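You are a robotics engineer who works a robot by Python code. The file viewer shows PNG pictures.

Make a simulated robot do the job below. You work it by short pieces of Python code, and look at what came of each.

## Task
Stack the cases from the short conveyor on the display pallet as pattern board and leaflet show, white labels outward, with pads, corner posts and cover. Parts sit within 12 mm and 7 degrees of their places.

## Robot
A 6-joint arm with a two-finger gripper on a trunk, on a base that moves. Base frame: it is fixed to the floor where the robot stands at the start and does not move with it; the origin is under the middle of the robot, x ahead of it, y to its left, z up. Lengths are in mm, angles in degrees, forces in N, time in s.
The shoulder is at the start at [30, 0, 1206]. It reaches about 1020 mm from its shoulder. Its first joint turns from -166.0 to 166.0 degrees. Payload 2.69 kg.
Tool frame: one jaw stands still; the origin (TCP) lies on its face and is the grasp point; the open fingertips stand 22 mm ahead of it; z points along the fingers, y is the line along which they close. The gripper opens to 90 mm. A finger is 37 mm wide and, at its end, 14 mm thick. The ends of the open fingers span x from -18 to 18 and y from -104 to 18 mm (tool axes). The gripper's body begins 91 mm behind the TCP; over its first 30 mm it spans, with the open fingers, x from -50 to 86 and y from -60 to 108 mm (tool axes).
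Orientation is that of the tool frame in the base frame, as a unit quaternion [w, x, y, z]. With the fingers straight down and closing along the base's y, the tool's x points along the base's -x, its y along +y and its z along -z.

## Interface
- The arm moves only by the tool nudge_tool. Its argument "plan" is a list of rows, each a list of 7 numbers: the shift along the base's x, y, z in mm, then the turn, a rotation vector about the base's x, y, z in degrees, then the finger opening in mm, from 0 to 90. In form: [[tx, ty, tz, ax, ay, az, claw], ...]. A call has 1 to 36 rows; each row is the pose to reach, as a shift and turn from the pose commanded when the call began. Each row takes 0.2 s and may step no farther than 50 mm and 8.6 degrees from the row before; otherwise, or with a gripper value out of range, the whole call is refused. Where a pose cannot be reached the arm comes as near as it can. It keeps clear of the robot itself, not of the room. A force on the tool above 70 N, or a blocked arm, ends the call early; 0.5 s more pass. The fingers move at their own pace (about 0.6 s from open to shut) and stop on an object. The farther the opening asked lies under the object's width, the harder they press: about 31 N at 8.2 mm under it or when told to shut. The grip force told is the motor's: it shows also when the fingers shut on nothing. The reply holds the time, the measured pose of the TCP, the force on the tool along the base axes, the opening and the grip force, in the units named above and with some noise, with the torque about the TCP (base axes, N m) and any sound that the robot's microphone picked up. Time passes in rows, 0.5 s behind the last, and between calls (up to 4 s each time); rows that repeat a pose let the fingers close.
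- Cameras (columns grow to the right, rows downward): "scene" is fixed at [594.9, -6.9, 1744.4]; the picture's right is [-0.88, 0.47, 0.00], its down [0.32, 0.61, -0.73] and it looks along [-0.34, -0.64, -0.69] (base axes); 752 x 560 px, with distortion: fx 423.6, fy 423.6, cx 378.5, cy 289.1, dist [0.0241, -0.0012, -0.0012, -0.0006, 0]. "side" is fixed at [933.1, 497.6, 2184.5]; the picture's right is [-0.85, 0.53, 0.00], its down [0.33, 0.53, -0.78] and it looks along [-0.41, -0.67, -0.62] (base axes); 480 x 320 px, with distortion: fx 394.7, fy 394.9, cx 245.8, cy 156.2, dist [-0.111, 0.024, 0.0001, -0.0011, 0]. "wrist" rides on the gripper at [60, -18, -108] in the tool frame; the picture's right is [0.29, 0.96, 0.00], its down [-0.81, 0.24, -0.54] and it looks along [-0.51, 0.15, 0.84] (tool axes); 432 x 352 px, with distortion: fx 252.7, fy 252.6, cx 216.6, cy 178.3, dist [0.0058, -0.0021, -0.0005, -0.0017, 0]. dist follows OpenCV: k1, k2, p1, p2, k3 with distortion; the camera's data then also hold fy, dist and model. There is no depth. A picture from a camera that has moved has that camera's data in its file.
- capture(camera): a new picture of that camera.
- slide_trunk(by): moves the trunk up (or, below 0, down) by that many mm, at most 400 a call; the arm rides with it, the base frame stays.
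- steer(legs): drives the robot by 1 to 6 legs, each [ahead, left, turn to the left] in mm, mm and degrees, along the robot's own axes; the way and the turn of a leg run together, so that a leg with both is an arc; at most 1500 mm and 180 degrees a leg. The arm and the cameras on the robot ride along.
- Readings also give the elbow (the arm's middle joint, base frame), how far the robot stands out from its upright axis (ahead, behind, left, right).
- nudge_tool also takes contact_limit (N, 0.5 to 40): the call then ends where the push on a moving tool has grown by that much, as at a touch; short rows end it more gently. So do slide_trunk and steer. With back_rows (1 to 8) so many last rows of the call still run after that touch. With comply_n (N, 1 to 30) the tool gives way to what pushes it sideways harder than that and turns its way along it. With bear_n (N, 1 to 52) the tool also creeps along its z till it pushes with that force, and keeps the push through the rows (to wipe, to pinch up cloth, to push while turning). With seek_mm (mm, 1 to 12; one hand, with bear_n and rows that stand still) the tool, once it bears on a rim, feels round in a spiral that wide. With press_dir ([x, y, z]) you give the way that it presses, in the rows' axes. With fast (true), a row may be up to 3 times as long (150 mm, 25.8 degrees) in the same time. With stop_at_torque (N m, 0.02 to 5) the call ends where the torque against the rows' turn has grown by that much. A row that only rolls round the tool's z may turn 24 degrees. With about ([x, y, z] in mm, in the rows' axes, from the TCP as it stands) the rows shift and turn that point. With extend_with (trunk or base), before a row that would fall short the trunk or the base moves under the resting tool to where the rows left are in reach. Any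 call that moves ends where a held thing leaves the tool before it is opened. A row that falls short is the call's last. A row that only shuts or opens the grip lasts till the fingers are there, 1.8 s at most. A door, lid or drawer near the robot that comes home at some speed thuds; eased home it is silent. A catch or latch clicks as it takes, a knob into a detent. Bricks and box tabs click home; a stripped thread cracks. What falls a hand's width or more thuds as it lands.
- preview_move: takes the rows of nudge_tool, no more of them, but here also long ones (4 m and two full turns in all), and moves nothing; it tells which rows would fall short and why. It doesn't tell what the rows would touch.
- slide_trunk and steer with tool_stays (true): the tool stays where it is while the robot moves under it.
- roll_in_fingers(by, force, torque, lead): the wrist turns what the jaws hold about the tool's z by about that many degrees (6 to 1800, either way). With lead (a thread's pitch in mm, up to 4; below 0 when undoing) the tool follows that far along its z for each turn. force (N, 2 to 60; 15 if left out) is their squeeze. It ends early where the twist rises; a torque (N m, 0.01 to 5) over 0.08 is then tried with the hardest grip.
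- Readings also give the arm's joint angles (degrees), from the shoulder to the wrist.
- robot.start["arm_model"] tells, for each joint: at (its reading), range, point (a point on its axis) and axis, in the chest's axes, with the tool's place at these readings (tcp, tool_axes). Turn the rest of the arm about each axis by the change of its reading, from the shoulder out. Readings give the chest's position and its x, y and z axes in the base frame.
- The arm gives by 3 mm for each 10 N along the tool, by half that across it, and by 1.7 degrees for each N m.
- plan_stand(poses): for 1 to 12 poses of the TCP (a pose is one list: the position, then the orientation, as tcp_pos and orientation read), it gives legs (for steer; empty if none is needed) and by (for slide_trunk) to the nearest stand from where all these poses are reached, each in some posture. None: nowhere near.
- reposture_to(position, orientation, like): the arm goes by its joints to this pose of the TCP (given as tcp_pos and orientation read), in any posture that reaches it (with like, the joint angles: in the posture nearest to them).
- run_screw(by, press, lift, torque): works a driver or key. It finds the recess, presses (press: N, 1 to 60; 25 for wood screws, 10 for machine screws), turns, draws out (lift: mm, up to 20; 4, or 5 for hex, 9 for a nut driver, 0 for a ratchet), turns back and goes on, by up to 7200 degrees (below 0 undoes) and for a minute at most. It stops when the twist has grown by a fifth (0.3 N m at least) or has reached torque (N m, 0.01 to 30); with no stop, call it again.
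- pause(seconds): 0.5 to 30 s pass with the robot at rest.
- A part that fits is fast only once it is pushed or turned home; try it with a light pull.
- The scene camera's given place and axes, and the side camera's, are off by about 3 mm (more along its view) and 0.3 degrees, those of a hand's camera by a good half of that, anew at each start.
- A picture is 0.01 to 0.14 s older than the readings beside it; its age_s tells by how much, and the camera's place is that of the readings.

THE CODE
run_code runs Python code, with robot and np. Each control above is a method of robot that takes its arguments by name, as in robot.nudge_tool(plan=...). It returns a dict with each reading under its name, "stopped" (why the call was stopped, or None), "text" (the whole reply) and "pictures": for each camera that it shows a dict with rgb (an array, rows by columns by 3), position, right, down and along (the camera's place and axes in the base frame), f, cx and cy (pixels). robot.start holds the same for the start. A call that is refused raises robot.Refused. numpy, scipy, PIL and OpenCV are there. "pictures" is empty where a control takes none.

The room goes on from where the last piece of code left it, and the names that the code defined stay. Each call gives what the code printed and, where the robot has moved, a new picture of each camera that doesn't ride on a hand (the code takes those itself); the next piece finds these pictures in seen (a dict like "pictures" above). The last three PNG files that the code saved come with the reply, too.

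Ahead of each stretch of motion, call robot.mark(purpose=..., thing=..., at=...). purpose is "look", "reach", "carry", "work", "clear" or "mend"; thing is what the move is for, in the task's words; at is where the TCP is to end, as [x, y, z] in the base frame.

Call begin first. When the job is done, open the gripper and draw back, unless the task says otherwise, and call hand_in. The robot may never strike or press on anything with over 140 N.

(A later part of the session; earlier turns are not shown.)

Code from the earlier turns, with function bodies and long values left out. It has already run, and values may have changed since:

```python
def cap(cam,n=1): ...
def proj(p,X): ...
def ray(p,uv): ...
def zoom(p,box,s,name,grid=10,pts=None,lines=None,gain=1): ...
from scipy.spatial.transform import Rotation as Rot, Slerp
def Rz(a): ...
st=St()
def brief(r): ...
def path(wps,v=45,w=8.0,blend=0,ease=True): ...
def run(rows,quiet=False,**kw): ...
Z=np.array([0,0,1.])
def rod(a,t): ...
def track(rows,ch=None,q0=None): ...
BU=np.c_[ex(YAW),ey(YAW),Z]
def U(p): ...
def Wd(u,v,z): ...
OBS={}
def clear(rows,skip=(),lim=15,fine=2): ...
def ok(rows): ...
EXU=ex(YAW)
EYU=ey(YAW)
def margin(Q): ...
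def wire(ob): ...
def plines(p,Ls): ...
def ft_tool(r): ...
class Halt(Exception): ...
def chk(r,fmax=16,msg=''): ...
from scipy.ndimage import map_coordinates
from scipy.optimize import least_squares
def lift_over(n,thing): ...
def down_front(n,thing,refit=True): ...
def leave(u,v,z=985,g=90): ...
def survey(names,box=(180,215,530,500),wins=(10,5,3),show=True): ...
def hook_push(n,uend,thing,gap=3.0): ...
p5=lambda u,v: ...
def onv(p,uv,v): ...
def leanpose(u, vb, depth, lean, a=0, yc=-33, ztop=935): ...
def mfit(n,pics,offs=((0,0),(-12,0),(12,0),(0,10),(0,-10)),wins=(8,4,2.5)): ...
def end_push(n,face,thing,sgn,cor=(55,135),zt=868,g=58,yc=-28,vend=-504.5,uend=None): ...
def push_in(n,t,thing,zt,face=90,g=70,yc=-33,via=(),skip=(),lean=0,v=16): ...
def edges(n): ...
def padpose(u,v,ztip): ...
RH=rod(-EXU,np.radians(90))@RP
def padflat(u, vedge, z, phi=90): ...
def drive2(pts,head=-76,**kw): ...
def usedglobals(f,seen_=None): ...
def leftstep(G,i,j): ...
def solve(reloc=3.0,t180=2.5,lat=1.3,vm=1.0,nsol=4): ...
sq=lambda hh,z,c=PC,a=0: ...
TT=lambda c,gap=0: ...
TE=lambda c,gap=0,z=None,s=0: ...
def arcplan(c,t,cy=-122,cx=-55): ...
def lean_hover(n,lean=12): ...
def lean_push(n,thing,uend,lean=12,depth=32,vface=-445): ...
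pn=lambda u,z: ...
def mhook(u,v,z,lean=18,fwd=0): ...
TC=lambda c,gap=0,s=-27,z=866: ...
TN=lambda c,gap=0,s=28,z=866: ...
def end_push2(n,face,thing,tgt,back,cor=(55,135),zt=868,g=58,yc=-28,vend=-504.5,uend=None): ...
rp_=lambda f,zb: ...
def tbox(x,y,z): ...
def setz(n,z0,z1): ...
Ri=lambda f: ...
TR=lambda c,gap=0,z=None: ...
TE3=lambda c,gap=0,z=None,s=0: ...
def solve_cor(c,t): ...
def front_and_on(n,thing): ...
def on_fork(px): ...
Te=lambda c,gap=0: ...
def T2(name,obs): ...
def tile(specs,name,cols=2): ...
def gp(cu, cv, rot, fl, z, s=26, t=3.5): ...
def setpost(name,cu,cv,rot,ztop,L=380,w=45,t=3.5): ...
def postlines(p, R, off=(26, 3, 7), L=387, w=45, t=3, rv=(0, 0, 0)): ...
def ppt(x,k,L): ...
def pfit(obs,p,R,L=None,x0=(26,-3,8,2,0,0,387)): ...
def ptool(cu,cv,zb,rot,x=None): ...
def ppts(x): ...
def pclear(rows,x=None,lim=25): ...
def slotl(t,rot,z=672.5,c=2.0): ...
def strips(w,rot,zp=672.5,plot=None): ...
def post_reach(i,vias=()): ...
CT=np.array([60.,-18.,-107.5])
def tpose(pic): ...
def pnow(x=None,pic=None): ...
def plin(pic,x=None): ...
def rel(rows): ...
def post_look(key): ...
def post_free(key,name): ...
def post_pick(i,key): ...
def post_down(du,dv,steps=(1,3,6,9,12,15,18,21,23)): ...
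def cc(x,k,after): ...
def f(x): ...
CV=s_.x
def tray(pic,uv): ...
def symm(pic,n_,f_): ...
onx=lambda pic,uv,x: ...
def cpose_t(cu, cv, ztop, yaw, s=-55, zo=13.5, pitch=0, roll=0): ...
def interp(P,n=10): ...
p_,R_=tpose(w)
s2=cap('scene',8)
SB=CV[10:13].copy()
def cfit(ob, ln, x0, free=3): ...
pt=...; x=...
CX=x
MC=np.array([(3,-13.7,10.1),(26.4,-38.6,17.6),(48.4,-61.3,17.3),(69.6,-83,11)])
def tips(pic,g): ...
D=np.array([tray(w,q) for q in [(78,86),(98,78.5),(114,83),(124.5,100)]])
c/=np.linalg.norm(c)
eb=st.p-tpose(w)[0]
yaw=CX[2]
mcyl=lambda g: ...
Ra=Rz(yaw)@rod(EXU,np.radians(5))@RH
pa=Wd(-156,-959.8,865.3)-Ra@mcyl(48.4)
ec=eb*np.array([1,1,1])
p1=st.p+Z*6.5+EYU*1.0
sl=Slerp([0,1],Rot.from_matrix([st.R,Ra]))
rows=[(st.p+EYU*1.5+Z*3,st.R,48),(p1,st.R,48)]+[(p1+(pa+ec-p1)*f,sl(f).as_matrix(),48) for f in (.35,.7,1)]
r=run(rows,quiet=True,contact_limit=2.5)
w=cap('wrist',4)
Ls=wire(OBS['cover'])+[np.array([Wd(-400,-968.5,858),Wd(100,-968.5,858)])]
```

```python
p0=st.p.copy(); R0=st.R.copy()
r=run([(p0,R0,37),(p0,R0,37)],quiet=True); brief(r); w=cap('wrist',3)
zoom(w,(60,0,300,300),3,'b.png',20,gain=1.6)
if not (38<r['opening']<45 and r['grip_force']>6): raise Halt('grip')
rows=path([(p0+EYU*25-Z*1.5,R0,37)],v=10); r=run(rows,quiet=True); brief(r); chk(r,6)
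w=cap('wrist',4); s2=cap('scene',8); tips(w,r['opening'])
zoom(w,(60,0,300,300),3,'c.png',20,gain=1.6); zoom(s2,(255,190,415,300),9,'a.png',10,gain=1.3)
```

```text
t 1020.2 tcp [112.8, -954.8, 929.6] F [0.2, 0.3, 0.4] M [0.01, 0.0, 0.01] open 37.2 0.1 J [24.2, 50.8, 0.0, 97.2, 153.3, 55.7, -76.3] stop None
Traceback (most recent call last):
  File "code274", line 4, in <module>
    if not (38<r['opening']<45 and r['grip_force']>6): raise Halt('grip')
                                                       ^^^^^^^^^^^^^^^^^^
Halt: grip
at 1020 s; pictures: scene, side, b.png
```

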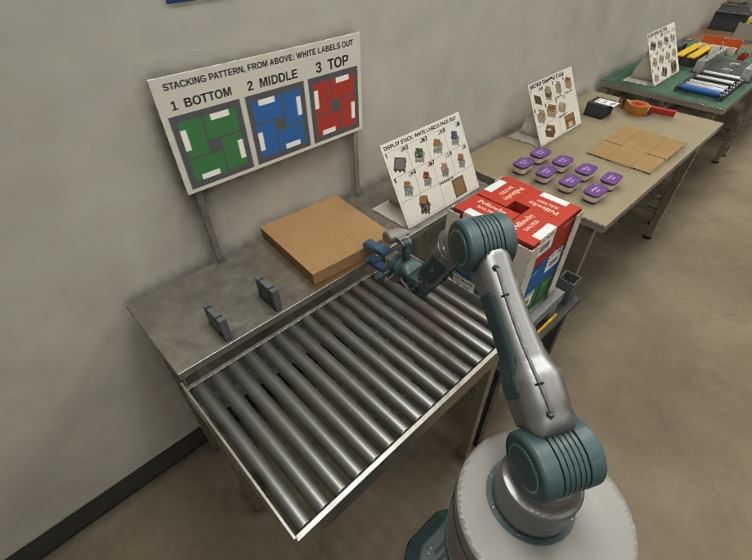

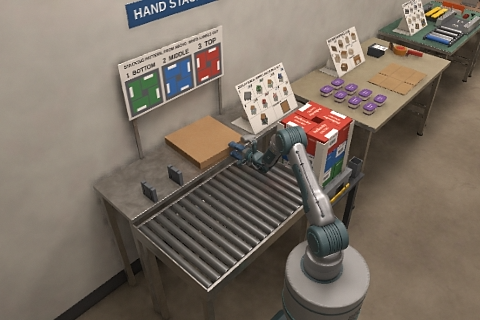

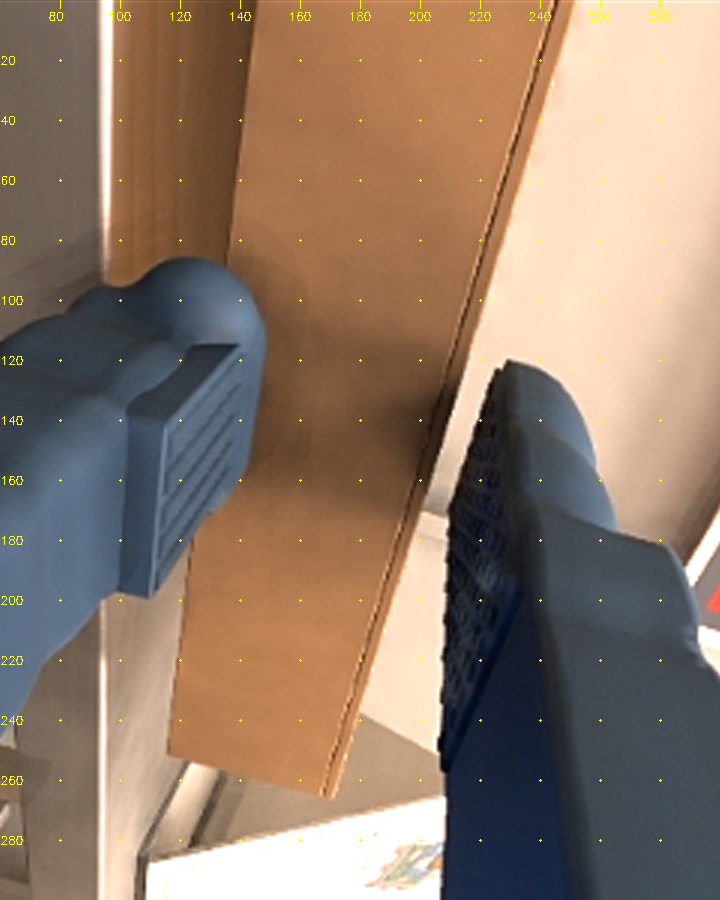

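```python
w=cap('wrist',4); s2=cap('scene',8); W_c7=w; p_,R_=tpose(w)
tile([(w,(100,230,190,280),9,1.5),(w,(100,70,240,170),6.4,2.2)],'b.png',cols=1); zoom(s2,(255,190,415,300),9,'a.png',10,gain=1.3)
x,pt=cfit([(w,(-1,1,0),(115.7,251)),(w,(-1,1,1),(171.3,266))],[(w,(-1,1,1),(1,1,1),[(251,1),(213.5,121)]),(w,(-1,1,0),(1,1,0),[(145.7,2),(135.5,88),(124,181)])],np.array([-113,-1127,-4,920.3,0,0]),free=3)
for k in ((-1,1,0),(1,1,0),(-1,1,1)): print(U(pt(k)),(R_.T@(pt(k)-p_)).round(1))
D=np.array([tray(w,q) for q in [(106,93),(124,85.5),(140,92),(148,110)]]); c=np.linalg.lstsq(D,np.ones(4),rcond=None)[0]; al=np.arccos(1/np.linalg.norm(c)); c/=np.linalg.norm(c)
for xx in (8,10.7,12,14,16): print((CT+c*(xx-CT[0])/c[0]).round(1),round((xx-CT[0])/c[0]*np.sin(al),1))
```

```text
cover [ -108.3 -1123.4    -4.    920.3     0.      0. ] res [-0.1 -0.   0.8  0.2 -3.4 -4.  -0.2 -0.1 -0.3]
[-254.  -955.8  877.9] [-98.5 -46.9  19.7]
[  59.2 -977.7  877.9] [215.5 -47.2  17.5]
[-254.  -955.8  920.3] [-98.5  -4.7  15.9]
[  8.  -51.9  23.6] 11.2
[ 10.7 -50.1  16.8] 10.7
[ 12.  -49.3  13.5] 10.4
[ 14.  -48.    8.5] 9.9
[ 16.  -46.7   3.4] 9.5
at 1020 s; pictures: b.png, a.png
```

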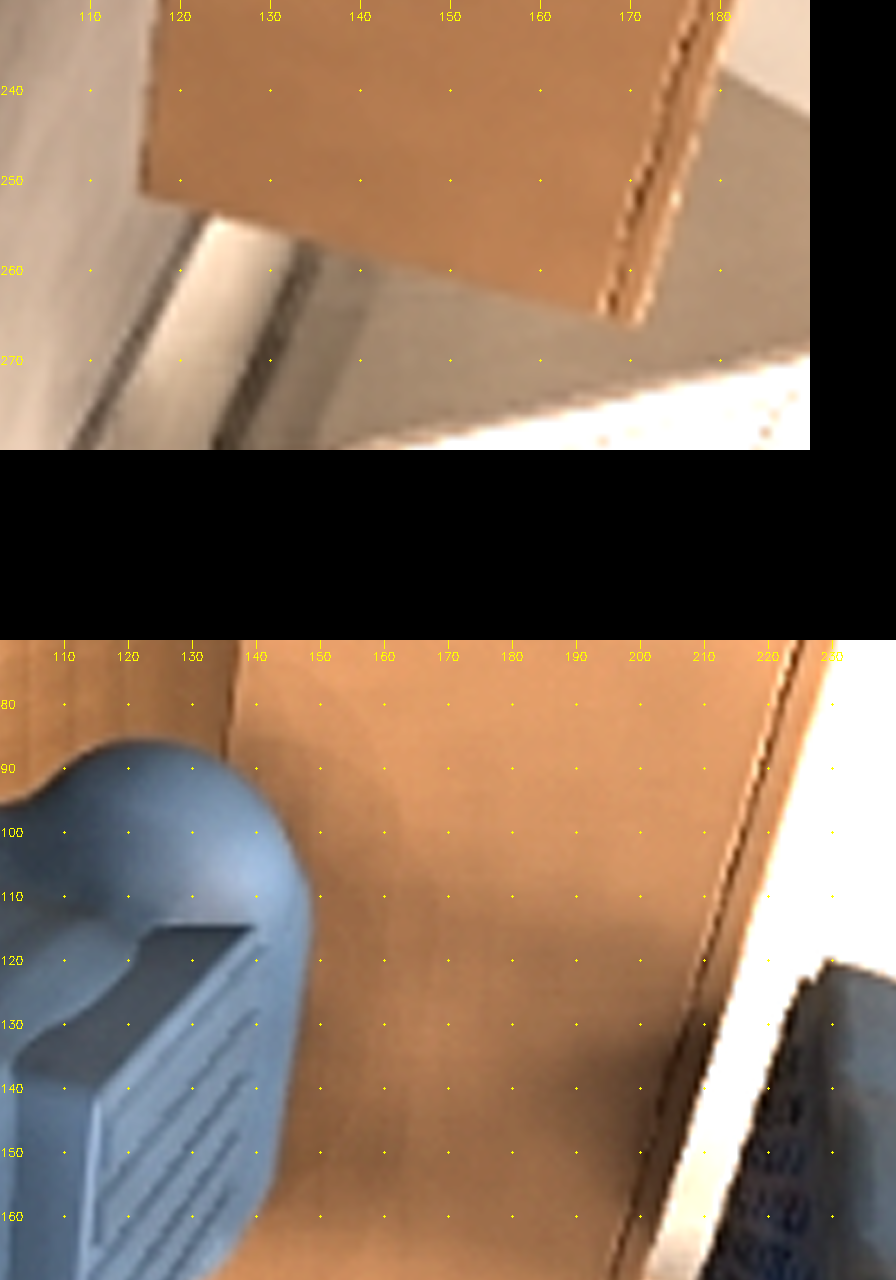

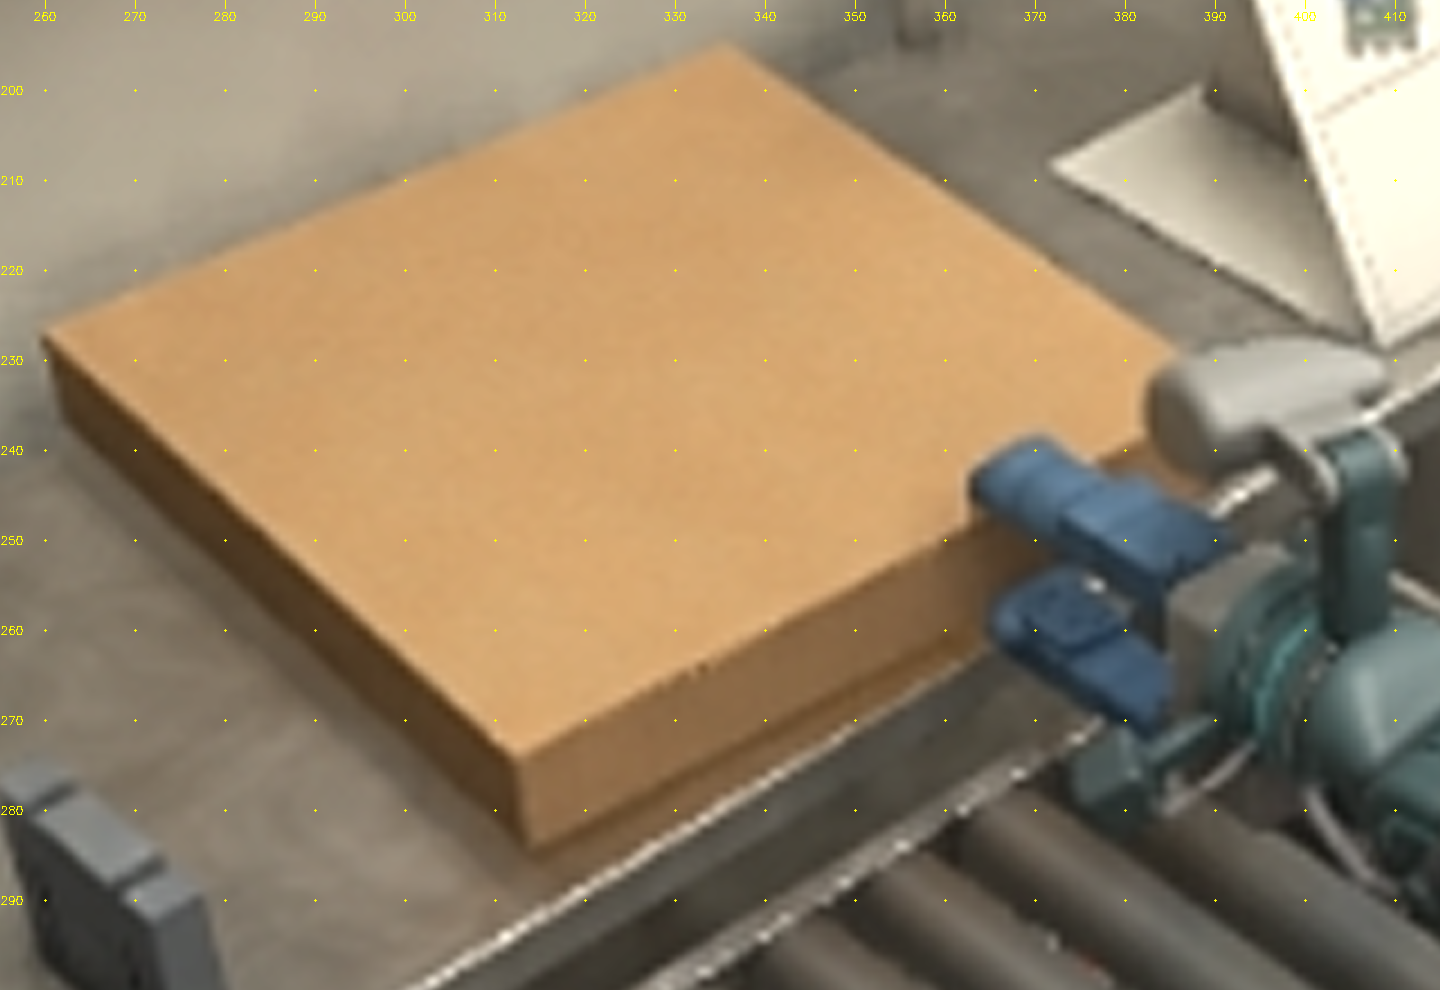

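```python
x,pt=cfit([(s2,(1,-1,1),(259.3,226.8)),(s2,(-1,-1,1),(335.5,194.2)),(s2,(1,1,1),(312.2,274)),(s2,(1,1,0),(313.7,285)),(w,(-1,1,0),(115.5,251.5)),(w,(-1,1,1),(171.3,266.2))],[(w,(-1,1,1),(1,1,1),[(230,70),(213.5,122),(180.5,236)]),(w,(-1,1,0),(1,1,0),[(137.7,70),(135,88),(117.5,231)])],np.array([-113,-1127,-4,920.3,0,0]),free=4)
for k in ((-1,1,0),(1,1,0),(-1,1,1)): print(U(pt(k)),(R_.T@(pt(k)-p_)).round(1))
CX=x; OBS['cover']=(np.array([x[0],x[1],x[3]-21.2]),np.array([157.,157.,21.2]),x[2])
def circ(xx,yc,zc,r): return p_+np.array([(xx,yc+r*np.cos(a),zc+r*np.sin(a)) for a in np.linspace(0,2*np.pi,25)])@R_.T+Wd(*SB)
zoom(s2,(355,230,400,275),20,'a.png',5,gain=1.6,lines=plines(s2,[circ(10.7,-50.1,16.8,10.7),circ(-10.7,-50.1,16.8,10.7),p_+np.array([(14.5,0,-40),(14.5,0,23.5),(-14.5,0,23.5),(-14.5,0,-40)])@R_.T+Wd(*SB)]))
print(U(p_))
```

```text
cover [ -112.8 -1126.2    -3.9   919.      0.      0. ] res [ 0.4 -0.2  0.3  0.7  0.2  0.   0.2 -0.4 -0.2 -0.4 -1.  -0.3 -0.6 -1.1  0.9  0.4 -0.1 -0.3]
[-258.9 -958.9  876.6] [-103.1  -47.9   23.3]
[  54.4 -980.1  876.6] [210.9 -48.2  20.4]
[-258.9 -958.9  919. ] [-103.1   -5.7   19.4]
[-154.6 -948.   926.4]
at 1020 s; pictures: a.png
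```

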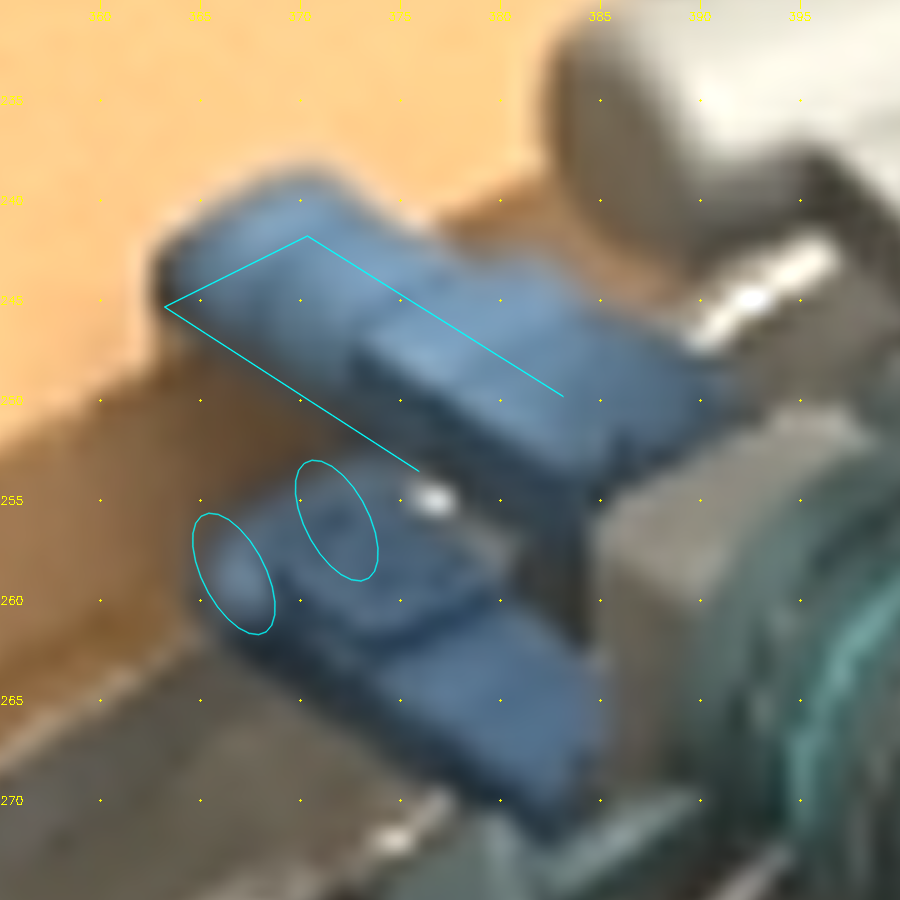

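```python
mcyl=lambda g:np.array([0,-(g+11.7),12.0])
yaw=CX[2]; Ra=Rz(yaw)@rod(EXU,np.radians(3))@RH
eb=st.p-p_; print(U(eb))
pa=Wd(-231,-959.3,863.8)-Ra@mcyl(48.4); print(U(pa),U(pa+Ra@np.array([0,0,23.5])))
ec=Z*2.4+EYU*(-0.7); tz=Ra[:,2].copy(); tz[2]=0
rows=path([(st.p+EYU*9,Ra,48),(pa+ec+EYU*9,Ra,48)],v=26,blend=0.4); print(ok(rows),margin(track(rows)),clear(rows,skip=['cover','table'],lim=20))
r=run(rows,quiet=True); chk(r,3); w=cap('wrist',2); tips(w,48.4); e2=st.p-tpose(w)[0]; print(U(e2)); e2=(e2+ec)/2
r=run([(pa+e2+EYU*d,Ra,48) for d in (6,3,0)],quiet=True,contact_limit=2.5); brief(r)
w=cap('wrist',4); tips(w,48.4); Ls=wire(OBS['cover'])+[np.array([Wd(-400,-968.5,858),Wd(100,-968.5,858)])]
zoom(w,(60,0,300,300),3.6,'a.png',20,lines=plines(w,Ls),gain=1.6)
```

```text
[ 1.7 -1.5  3.8]
[-230.4 -950.5  924.4] [-232.  -973.9  923.2]
every row is in reach (11, 4, 57, 0) {}
  F tip [-232.2 -964.5  925.7] M cyl [-231.3 -949.7  866.3] pitch 3.2
[ 0.2 -1.1 -0.2]
t 1022.5 tcp [40.6, -978.5, 925.1] F [0.3, -0.1, -0.2] M [0.01, 0.0, 0.03] open 47.3 0.1 J [30.6, 55.7, 0.0, 88.0, 144.6, 55.8, -70.0] stop None
  F tip [-231.4 -975.3  921.1] M cyl [-230.4 -960.4  861.7] pitch 3.3
at 1023 s; pictures: scene, side, a.png
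```

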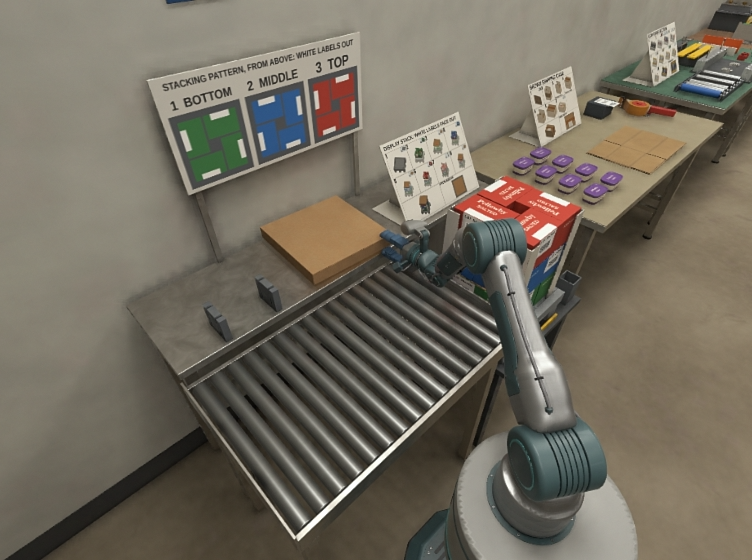

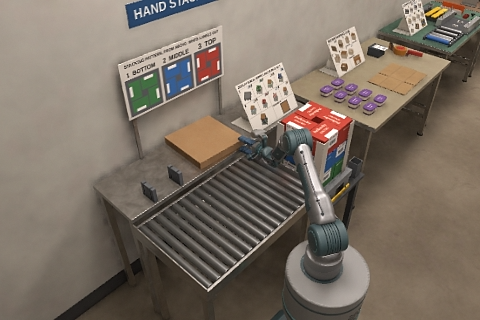

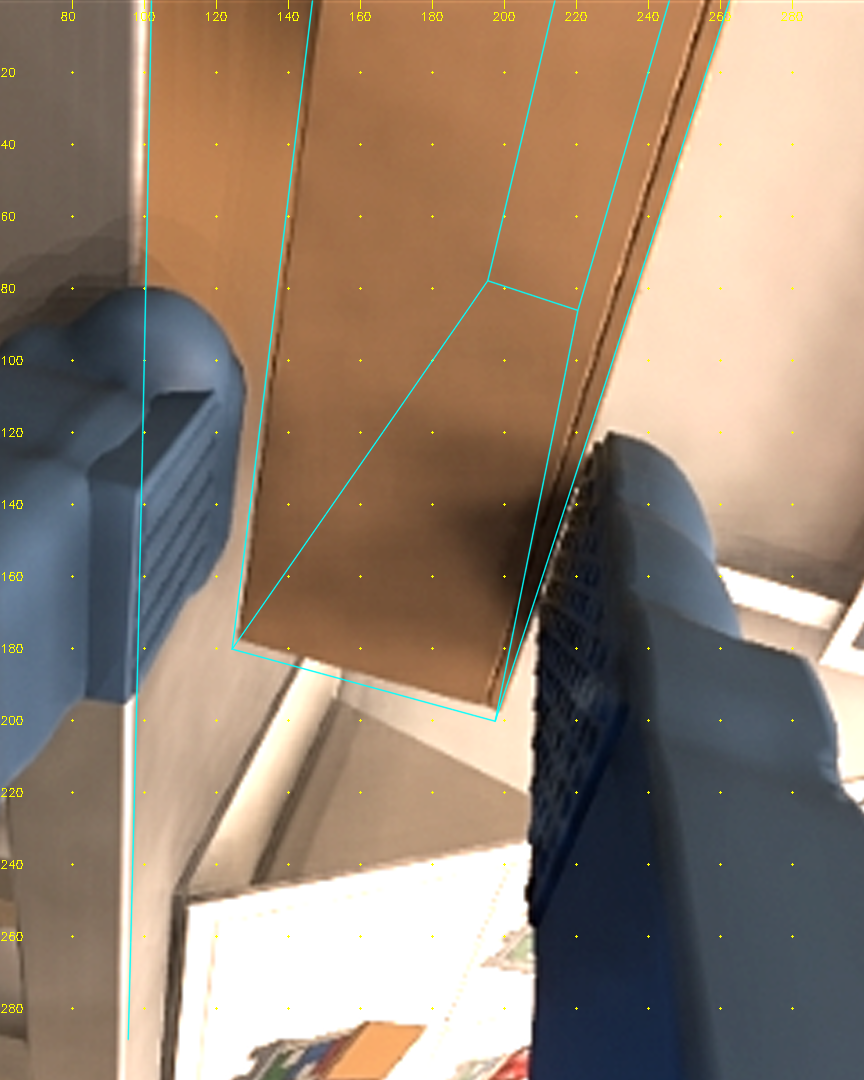

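```python
p0=st.p.copy(); R0=st.R.copy()
r=run([(p0,R0,35),(p0,R0,35)],quiet=True); brief(r); w=cap('wrist',3)
zoom(w,(60,0,300,300),3,'b.png',20,gain=1.6)
if not (37<r['opening']<46 and r['grip_force']>6): raise Halt('grip')
rows=path([(p0+EYU*26,R0,35)],v=10); r=run(rows,quiet=True); brief(r); chk(r,6)
w=cap('wrist',4); s2=cap('scene',8); tips(w,r['opening'])
zoom(w,(60,0,300,300),3,'c.png',20,gain=1.6); zoom(s2,(255,190,415,300),9,'a.png',10,gain=1.3)
```

```text
t 1024.1 tcp [40.4, -978.4, 924.7] F [0.2, -0.5, 0.0] M [0.09, 0.02, -0.01] open 42.2 30.9 J [30.6, 55.7, 0.0, 88.0, 144.7, 55.9, -70.1] stop None
t 1025.4 tcp [33.7, -951.7, 923.2] F [1.0, -0.2, 0.2] M [-0.01, -0.04, -0.05] open 42.2 30.0 J [32.0, 53.7, 0.0, 93.1, 144.3, 59.0, -71.4] stop None
  F tip [-232.2 -947.3  920.7] M cyl [-231.2 -932.9  867.5] pitch 3.2
at 1025 s; pictures: scene, side, b.png, c.png, a.png
```

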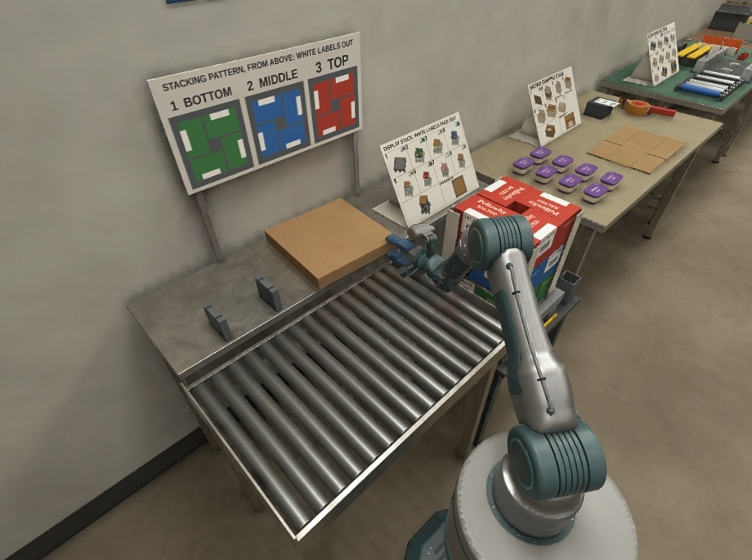

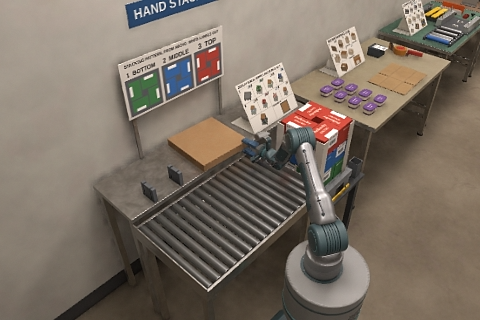

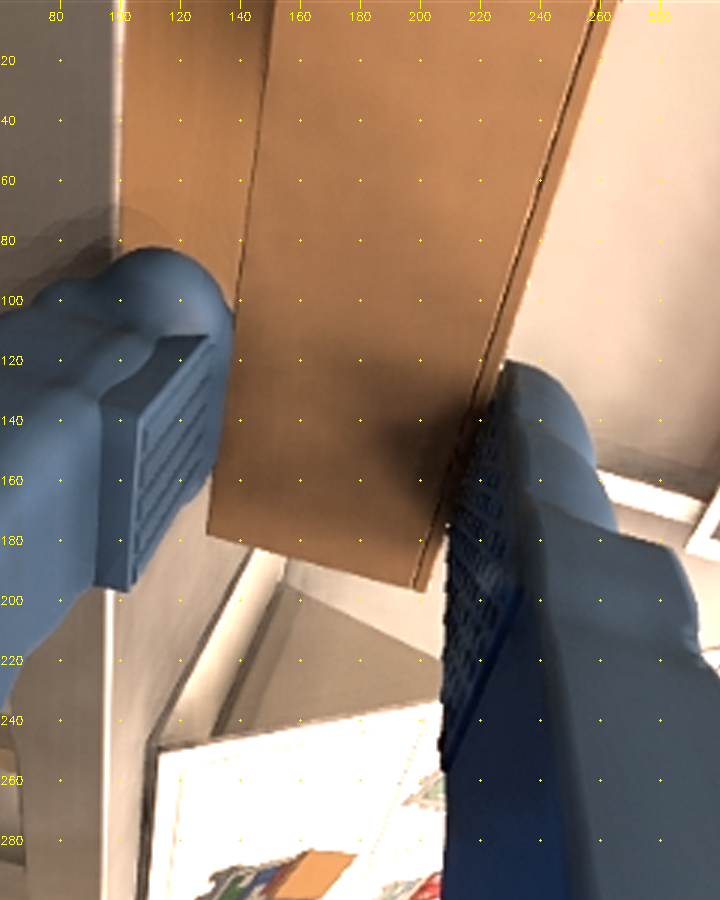

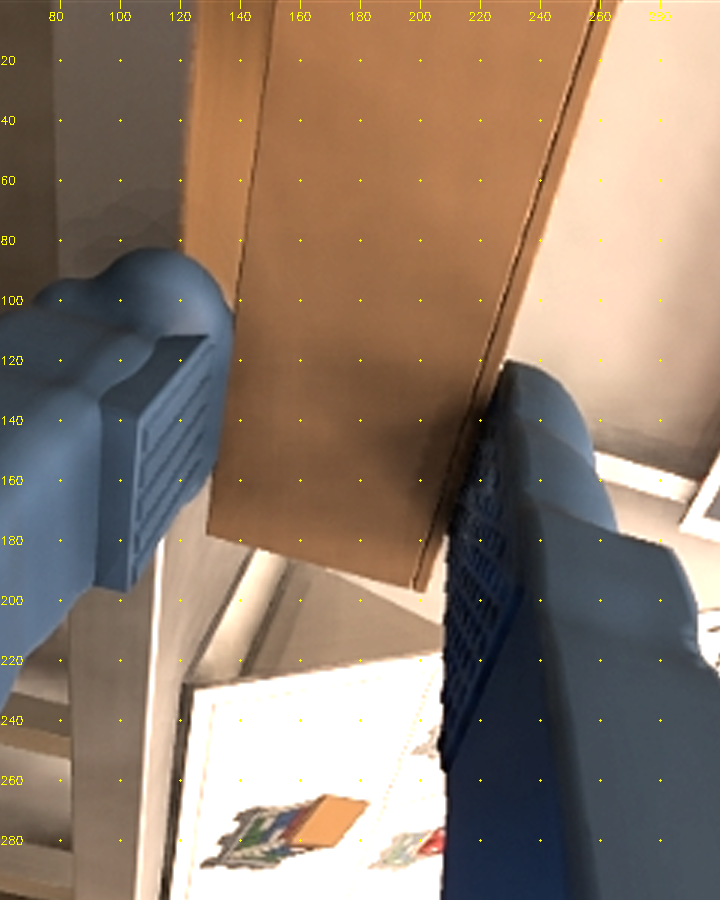

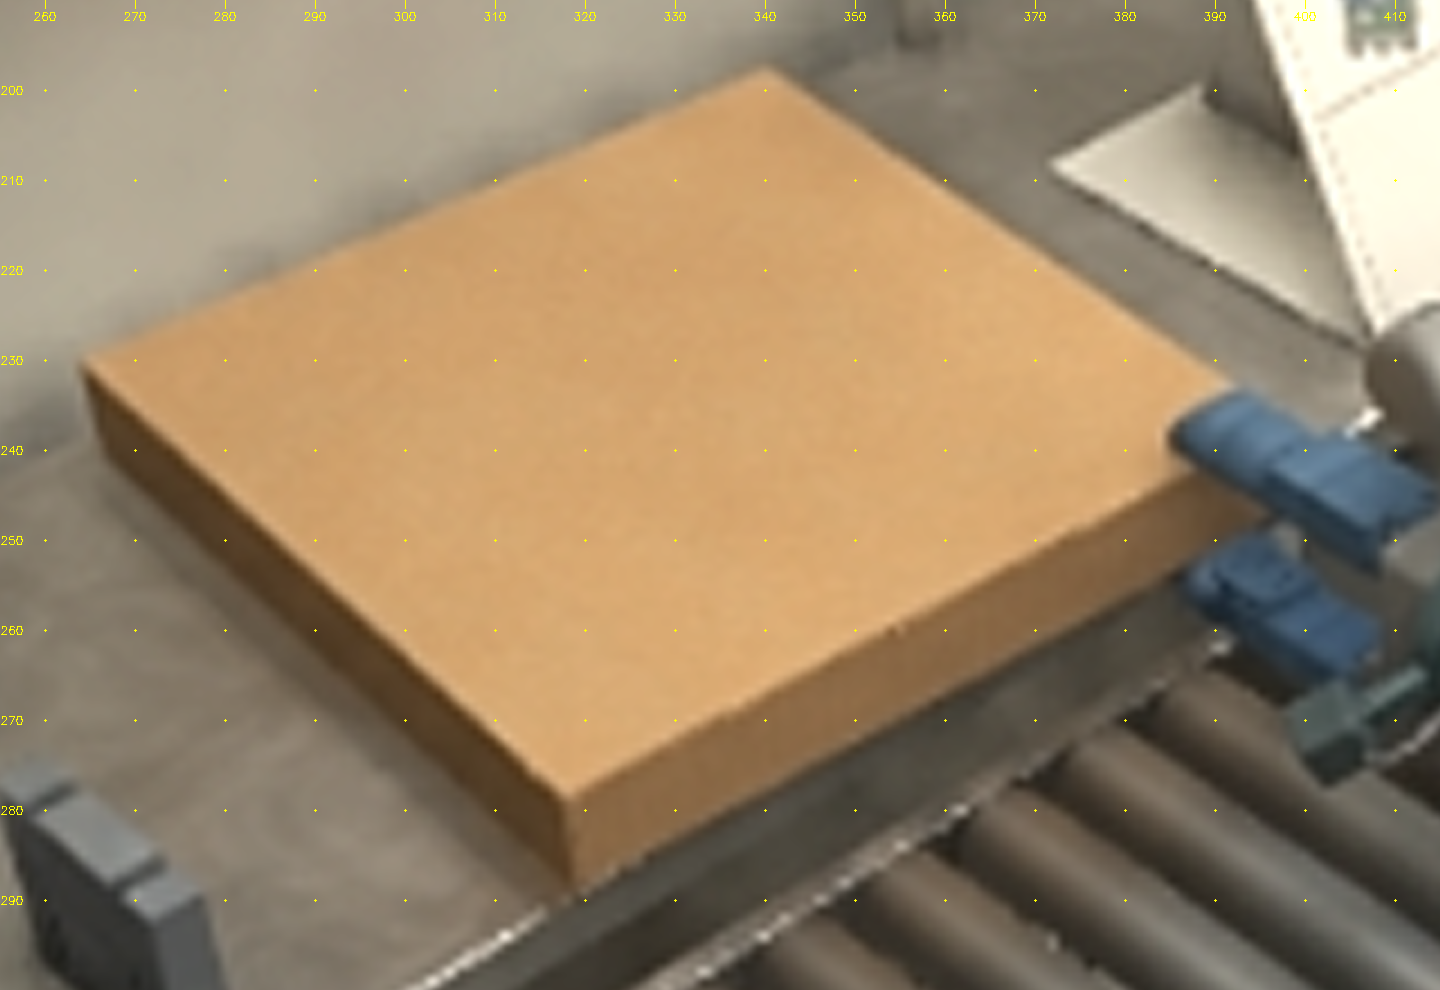

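```python
x,pt=cfit([(s2,(1,-1,1),(263.8,230.2)),(s2,(-1,-1,1),(340.2,197)),(s2,(1,1,1),(317.8,278.7)),(s2,(1,1,0),(319,289.5)),(w,(-1,1,0),(128.8,178)),(w,(-1,1,1),(202,197.3))],[(w,(-1,1,1),(1,1,1),[(266.5,1),(229,118)]),(w,(-1,1,0),(1,1,0),[(151,2),(139,100)])],np.array([-113,-1100,-4,920.3,0,0]),free=4)
CX=x; OBS['cover']=(np.array([x[0],x[1],899.]),np.array([157.,157.,21.2]),x[2])
pk=cpose_t(x[0],x[1],920.3,x[2],s=-52,zo=7.0); print(U(pk[0]),U(st.p-tpose(w)[0]))
robot.mark(purpose='reach',thing='cover',at=list(map(float,pk[0])))
ec=Z*1.5
r=run([(st.p,st.R,56)],quiet=True)
rows=path([(st.p+Z*4+EYU*2,st.R,56),(pk[0]+ec+Z*6,pk[1],56)],v=24,blend=0.3); print(ok(rows),margin(track(rows)))
r=run(rows,quiet=True); brief(r); chk(r,3)
w=cap('wrist',4); s2=cap('scene',8); tips(w,r['opening']); Ls=wire(OBS['cover']); print(U(st.p-tpose(w)[0]))
zoom(w,(60,0,300,320),3.4,'a.png',20,lines=plines(w,Ls),gain=1.6)
```

```text
cover [ -110.9 -1098.4    -3.7   920.5     0.      0. ] res [-0.  -0.1 -0.1  0.6  0.1 -0.2  0.3 -0.4 -0.2 -0.4 -0.1  0.3 -0.6  0.5 -0.3  0.2]
[-152.1 -931.4  920.3] [ 0.4 -1.4  3.6]
every row is in reach (10, 4, 59, 0)
t 1027.6 tcp [110.9, -937.6, 928.0] F [0.1, 0.1, 0.3] M [0.01, -0.04, -0.06] open 56.4 0.0 J [25.1, 52.0, 0.0, 99.9, 153.8, 64.2, -77.9] stop None
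  F tip [-154.4 -955.8  925.5] M cyl [-153.4 -943.9  857.5] pitch 0.4
[0.8 1.  2.2]
at 1028 s; pictures: scene, side, a.png
```

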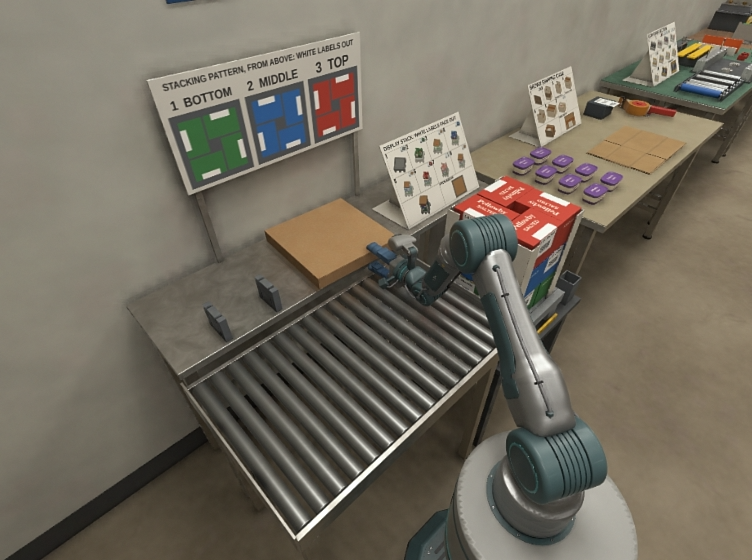

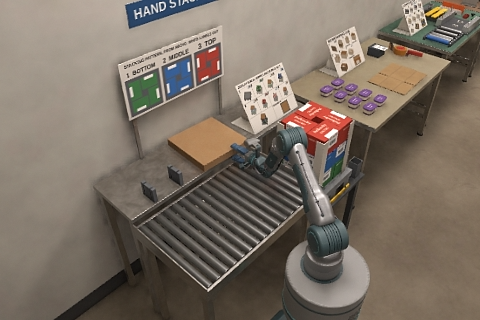

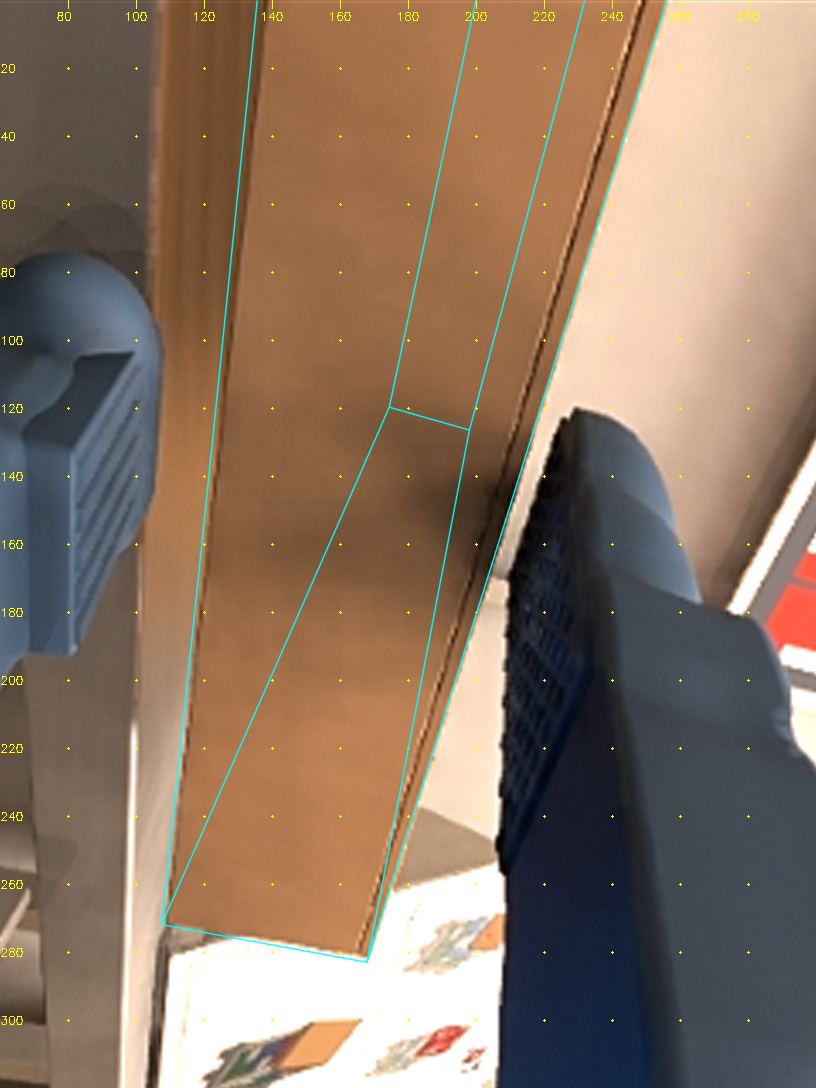

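```python
p0=st.p-Z*4.0; R0=st.R.copy()
r=run([(p0,R0,48),(p0,R0,25),(p0,R0,25)],quiet=True); brief(r); w0=cap('wrist',4); tips(w0,r['opening'])
if not (39<r['opening']<45 and r['grip_force']>20): raise Halt('grip')
pl=cpose_t(-519.8,-681.3,1036,0,s=-52,zo=7)
robot.mark(purpose='carry',thing='cover',at=list(map(float,pl[0])))
rows=path([(p0+Z*22,R0,25)],v=10); r=run(rows,quiet=True); brief(r); print(ft_tool(r))
w=cap('wrist',4); s2=cap('scene',8); tips(w,r['opening']); w1=cap('wrist',4)
tile([(w0,(90,0,290,320),2.6,1.5),(w,(90,0,290,320),2.6,1.5),(w1,(90,0,290,320),2.6,1.5)],'b.png',cols=3); zoom(s2,(255,180,415,300),9,'a.png',10,gain=1.3)
```

```text
t 1028.5 tcp [110.6, -936.9, 923.2] F [-0.7, -0.3, -0.2] M [-0.06, -0.06, -0.02] open 40.5 31.3 J [25.1, 52.7, 0.0, 99.6, 154.0, 65.0, -78.4] stop None
  F tip [-153.3 -955.2  921. ] M cyl [-152.6 -943.8  868.8] pitch -0.2
t 1029.6 tcp [110.2, -937.5, 943.2] F [-0.5, -0.5, -1.1] M [0.13, 0.06, 0.02] open 40.5 31.4 J [25.2, 50.0, 0.0, 100.4, 153.3, 63.0, -77.5] stop None
(array([-0.6, -1.1,  0.4]), array([ 0.1,  0. , -0. ]))
  F tip [-154.4 -954.4  942.6] M cyl [-153.9 -942.6  890.4] pitch 0.3
at 1030 s; pictures: scene, side, b.png, a.png
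```

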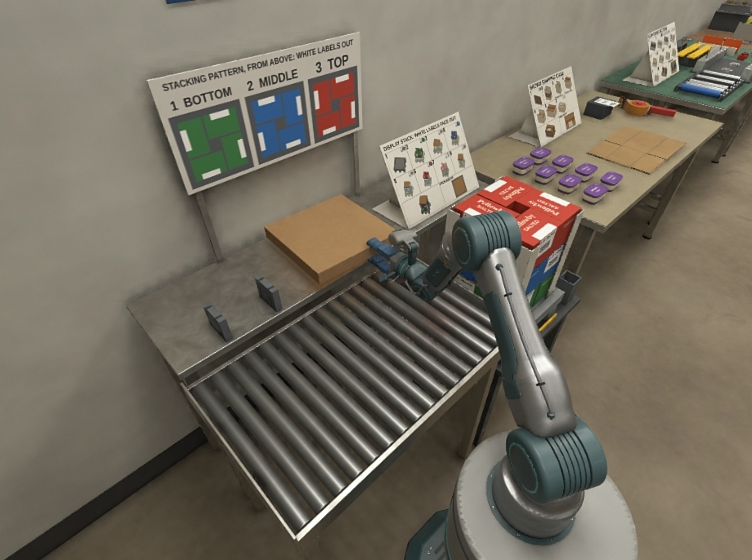

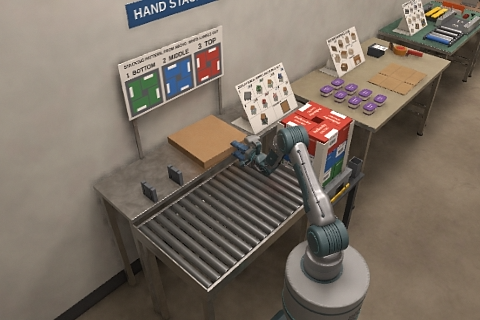

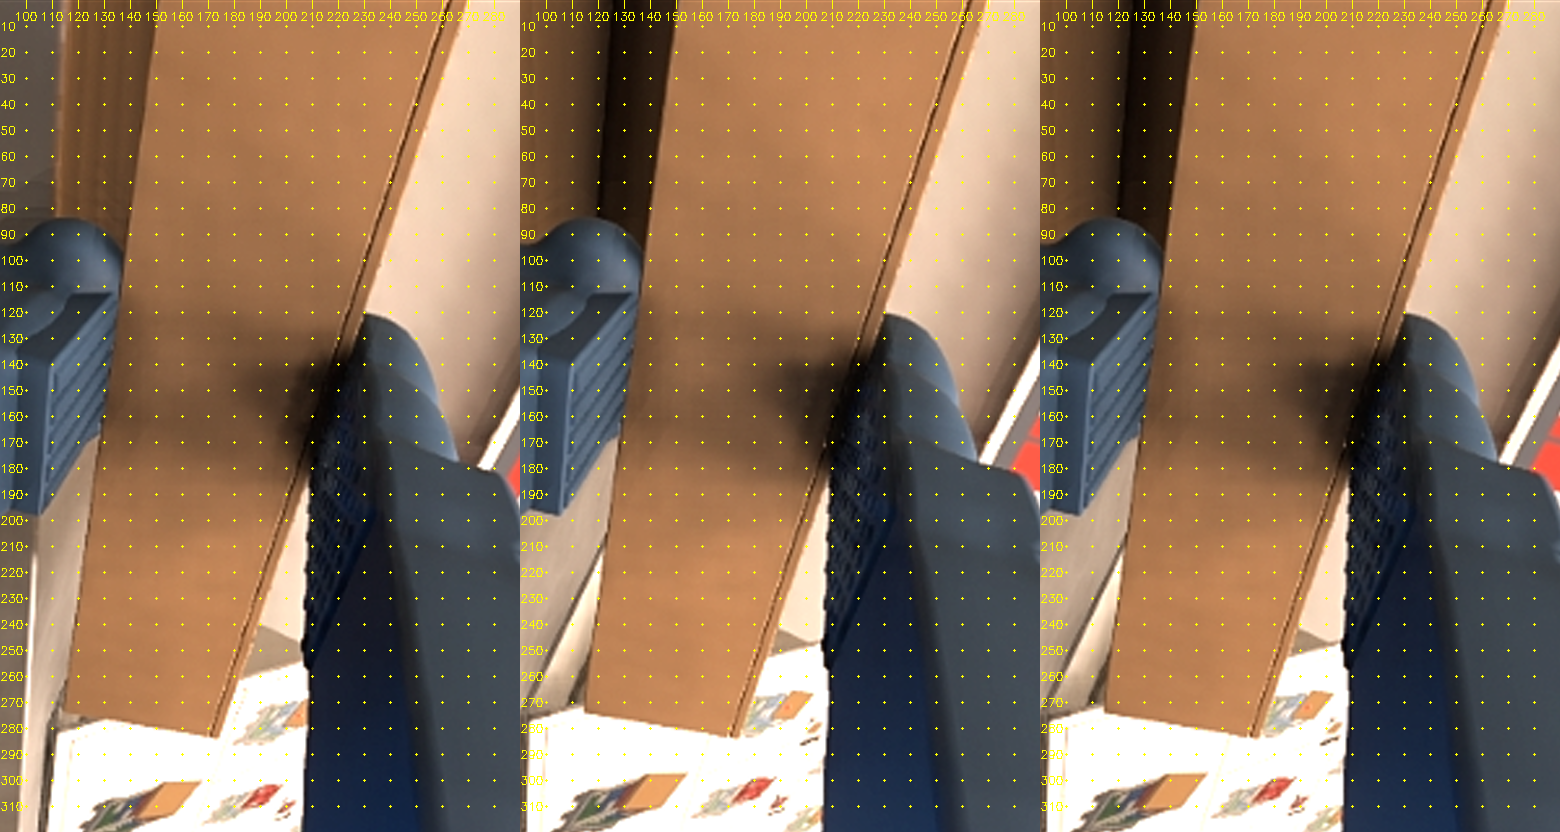

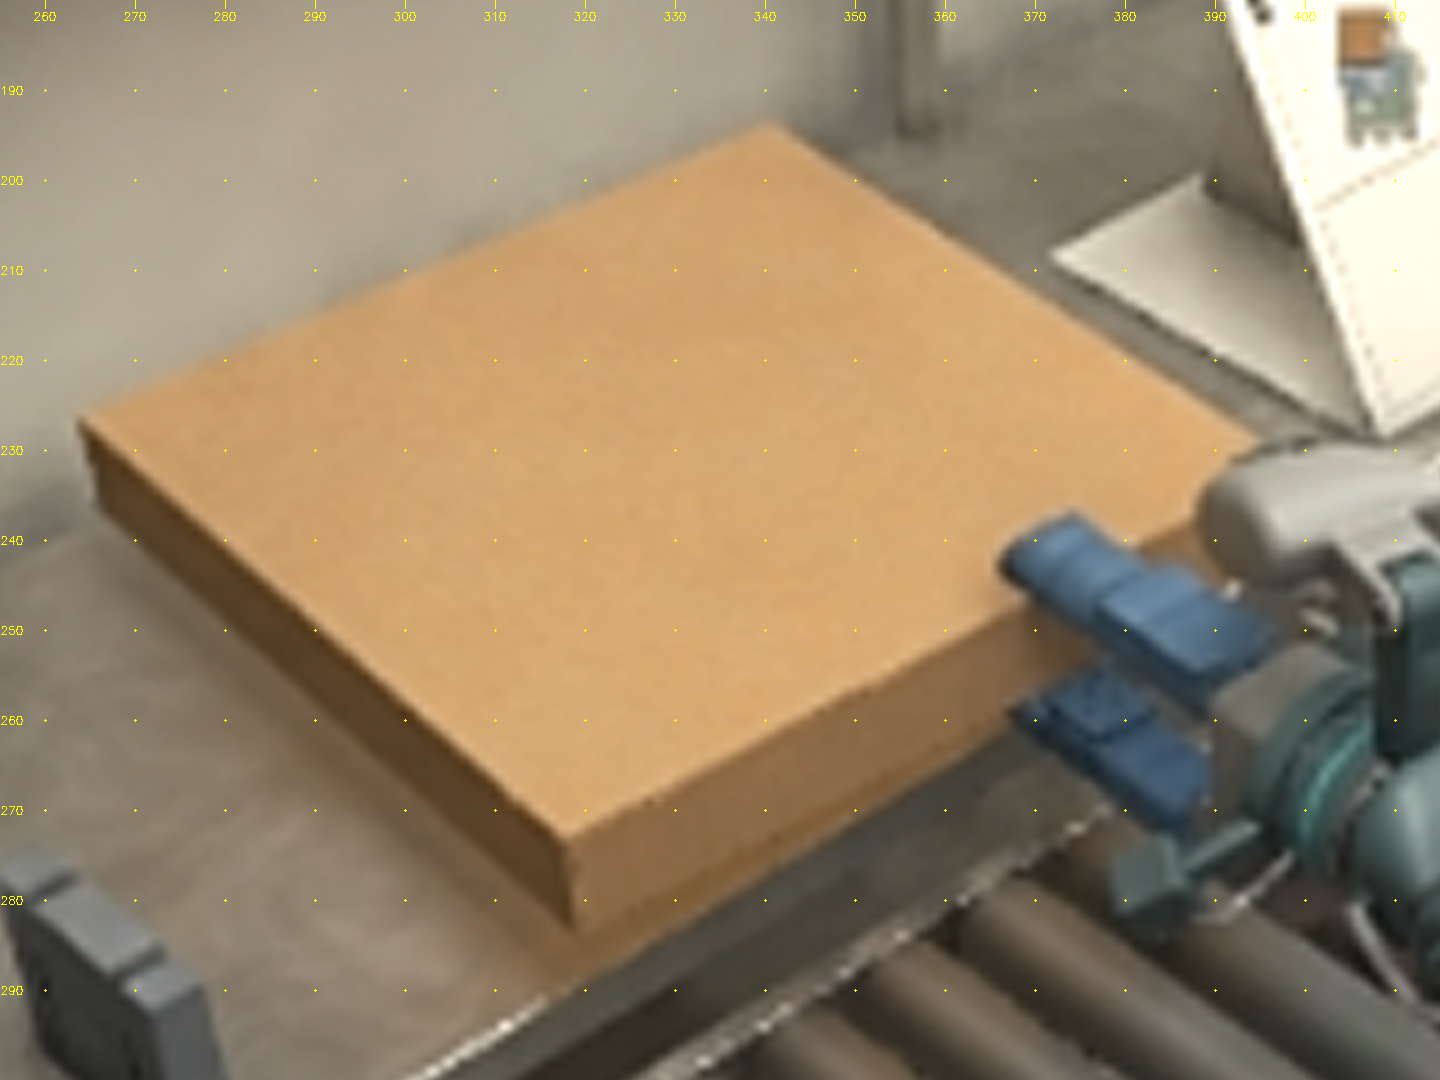

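```python
def edgepts(pic,a,b,n=8,win=3,ch=None):
    # sub-pixel points of the strongest edge near the segment a-b (pixels)
    a,b=np.array(a,float),np.array(b,float); t=(b-a)/np.linalg.norm(b-a); nn=np.array([-t[1],t[0]]); im=np.log(pic['rgb'].astype(float)+25); out=[]
    s=np.arange(-win-1,win+1.01,.125)
    for f in np.linspace(0,1,n):
        q=a+(b-a)*f; pr=0
        for o in (-2,-1,0,1,2): pr=pr+np.array([map_coordinates(im[...,k],(q+t*o+s[:,None]*nn)[:,::-1].T,order=1,mode='nearest') for k in range(3)])
        g=np.linalg.norm(pr[:,12:]-pr[:,:-12],axis=0); sm=s[6:-6]; j=g.argmax(); k=slice(max(0,j-8),j+9); ww=np.maximum(g[k]-.6*g[j],0); out.append(q+nn*(ww@sm[k]/ww.sum()))
    return np.array(out)
WL=lambda w:[(w,(-1,1,1),(1,1,1),edgepts(w,(267,3),(233,108),6,2)),(w,(-1,1,1),(1,1,1),edgepts(w,(200,205),(186,245),3,2)),(w,(-1,1,0),(1,1,0),edgepts(w,(149.5,3),(138.5,85),5,2)),(w,(-1,1,0),(1,1,0),edgepts(w,(126,185),(117,260),4,2)),(w,(-1,1,0),(-1,1,1),edgepts(w,(122,275),(166,282.5),4,2))]
x,pt=cfit([(s2,(1,-1,1),(263.3,226.3)),(s2,(-1,-1,1),(340.6,193.3)),(s2,(1,1,1),(317.7,272.7)),(s2,(1,1,0),(318.8,283.5)),(s2,(1,-1,0),(265.7,236))],WL(w),np.array([-111,-1098,-3.7,940,0,0]),free=6)
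p_,R_=tpose(w)
def inhand(x,p,R):
    Rw=BU@Rz(x[2])@rod(np.array([1.,0,0]),np.radians(x[4]))@rod(np.array([0,1.,0]),np.radians(x[5]))
    return R.T@(Wd(x[0],x[1],x[3])-p),R.T@Rw
CH=inhand(x,p_,R_); print(CH[0],Rot.from_matrix(RH@CH[1]@BU.T).as_rotvec(degrees=True)@BU)
for k in ((-1,1,1),(1,1,1),(-1,1,0),(1,1,0),(-1,-1,1),(1,-1,1)): print(k,(R_.T@(pt(k)-p_)).round(1))
```

```text
cover [ -113.1 -1098.4    -3.8   939.3     1.     -0. ] res [ 0.1 -0.6 -0.2  0.2 -0.1 -0.2  0.4  0.   0.2  0.3 -0.4 -0.1 -0.  -0.   0.2  0.3  0.7  0.8 -2.  -0.  -0.  -0.   0.1  0.2 -0.  -1.   0.4  0.8  0.1 -0.1  0.1
  0.1]
[ 50.   -2.4 164.7] [ 0.7 -0.3 -0.3]
(-1, 1, 1) [-106.1   -1.2    6.9]
(1, 1, 1) [207.9   0.2   8.6]
(-1, 1, 0) [-105.9  -43.6    6.4]
(1, 1, 0) [208.1 -42.2   8.1]
(-1, -1, 1) [-107.8   -4.9  320.9]
(1, -1, 1) [206.2  -3.5 322.6]
at 1030 s; pictures: none, as the robot has not moved
```

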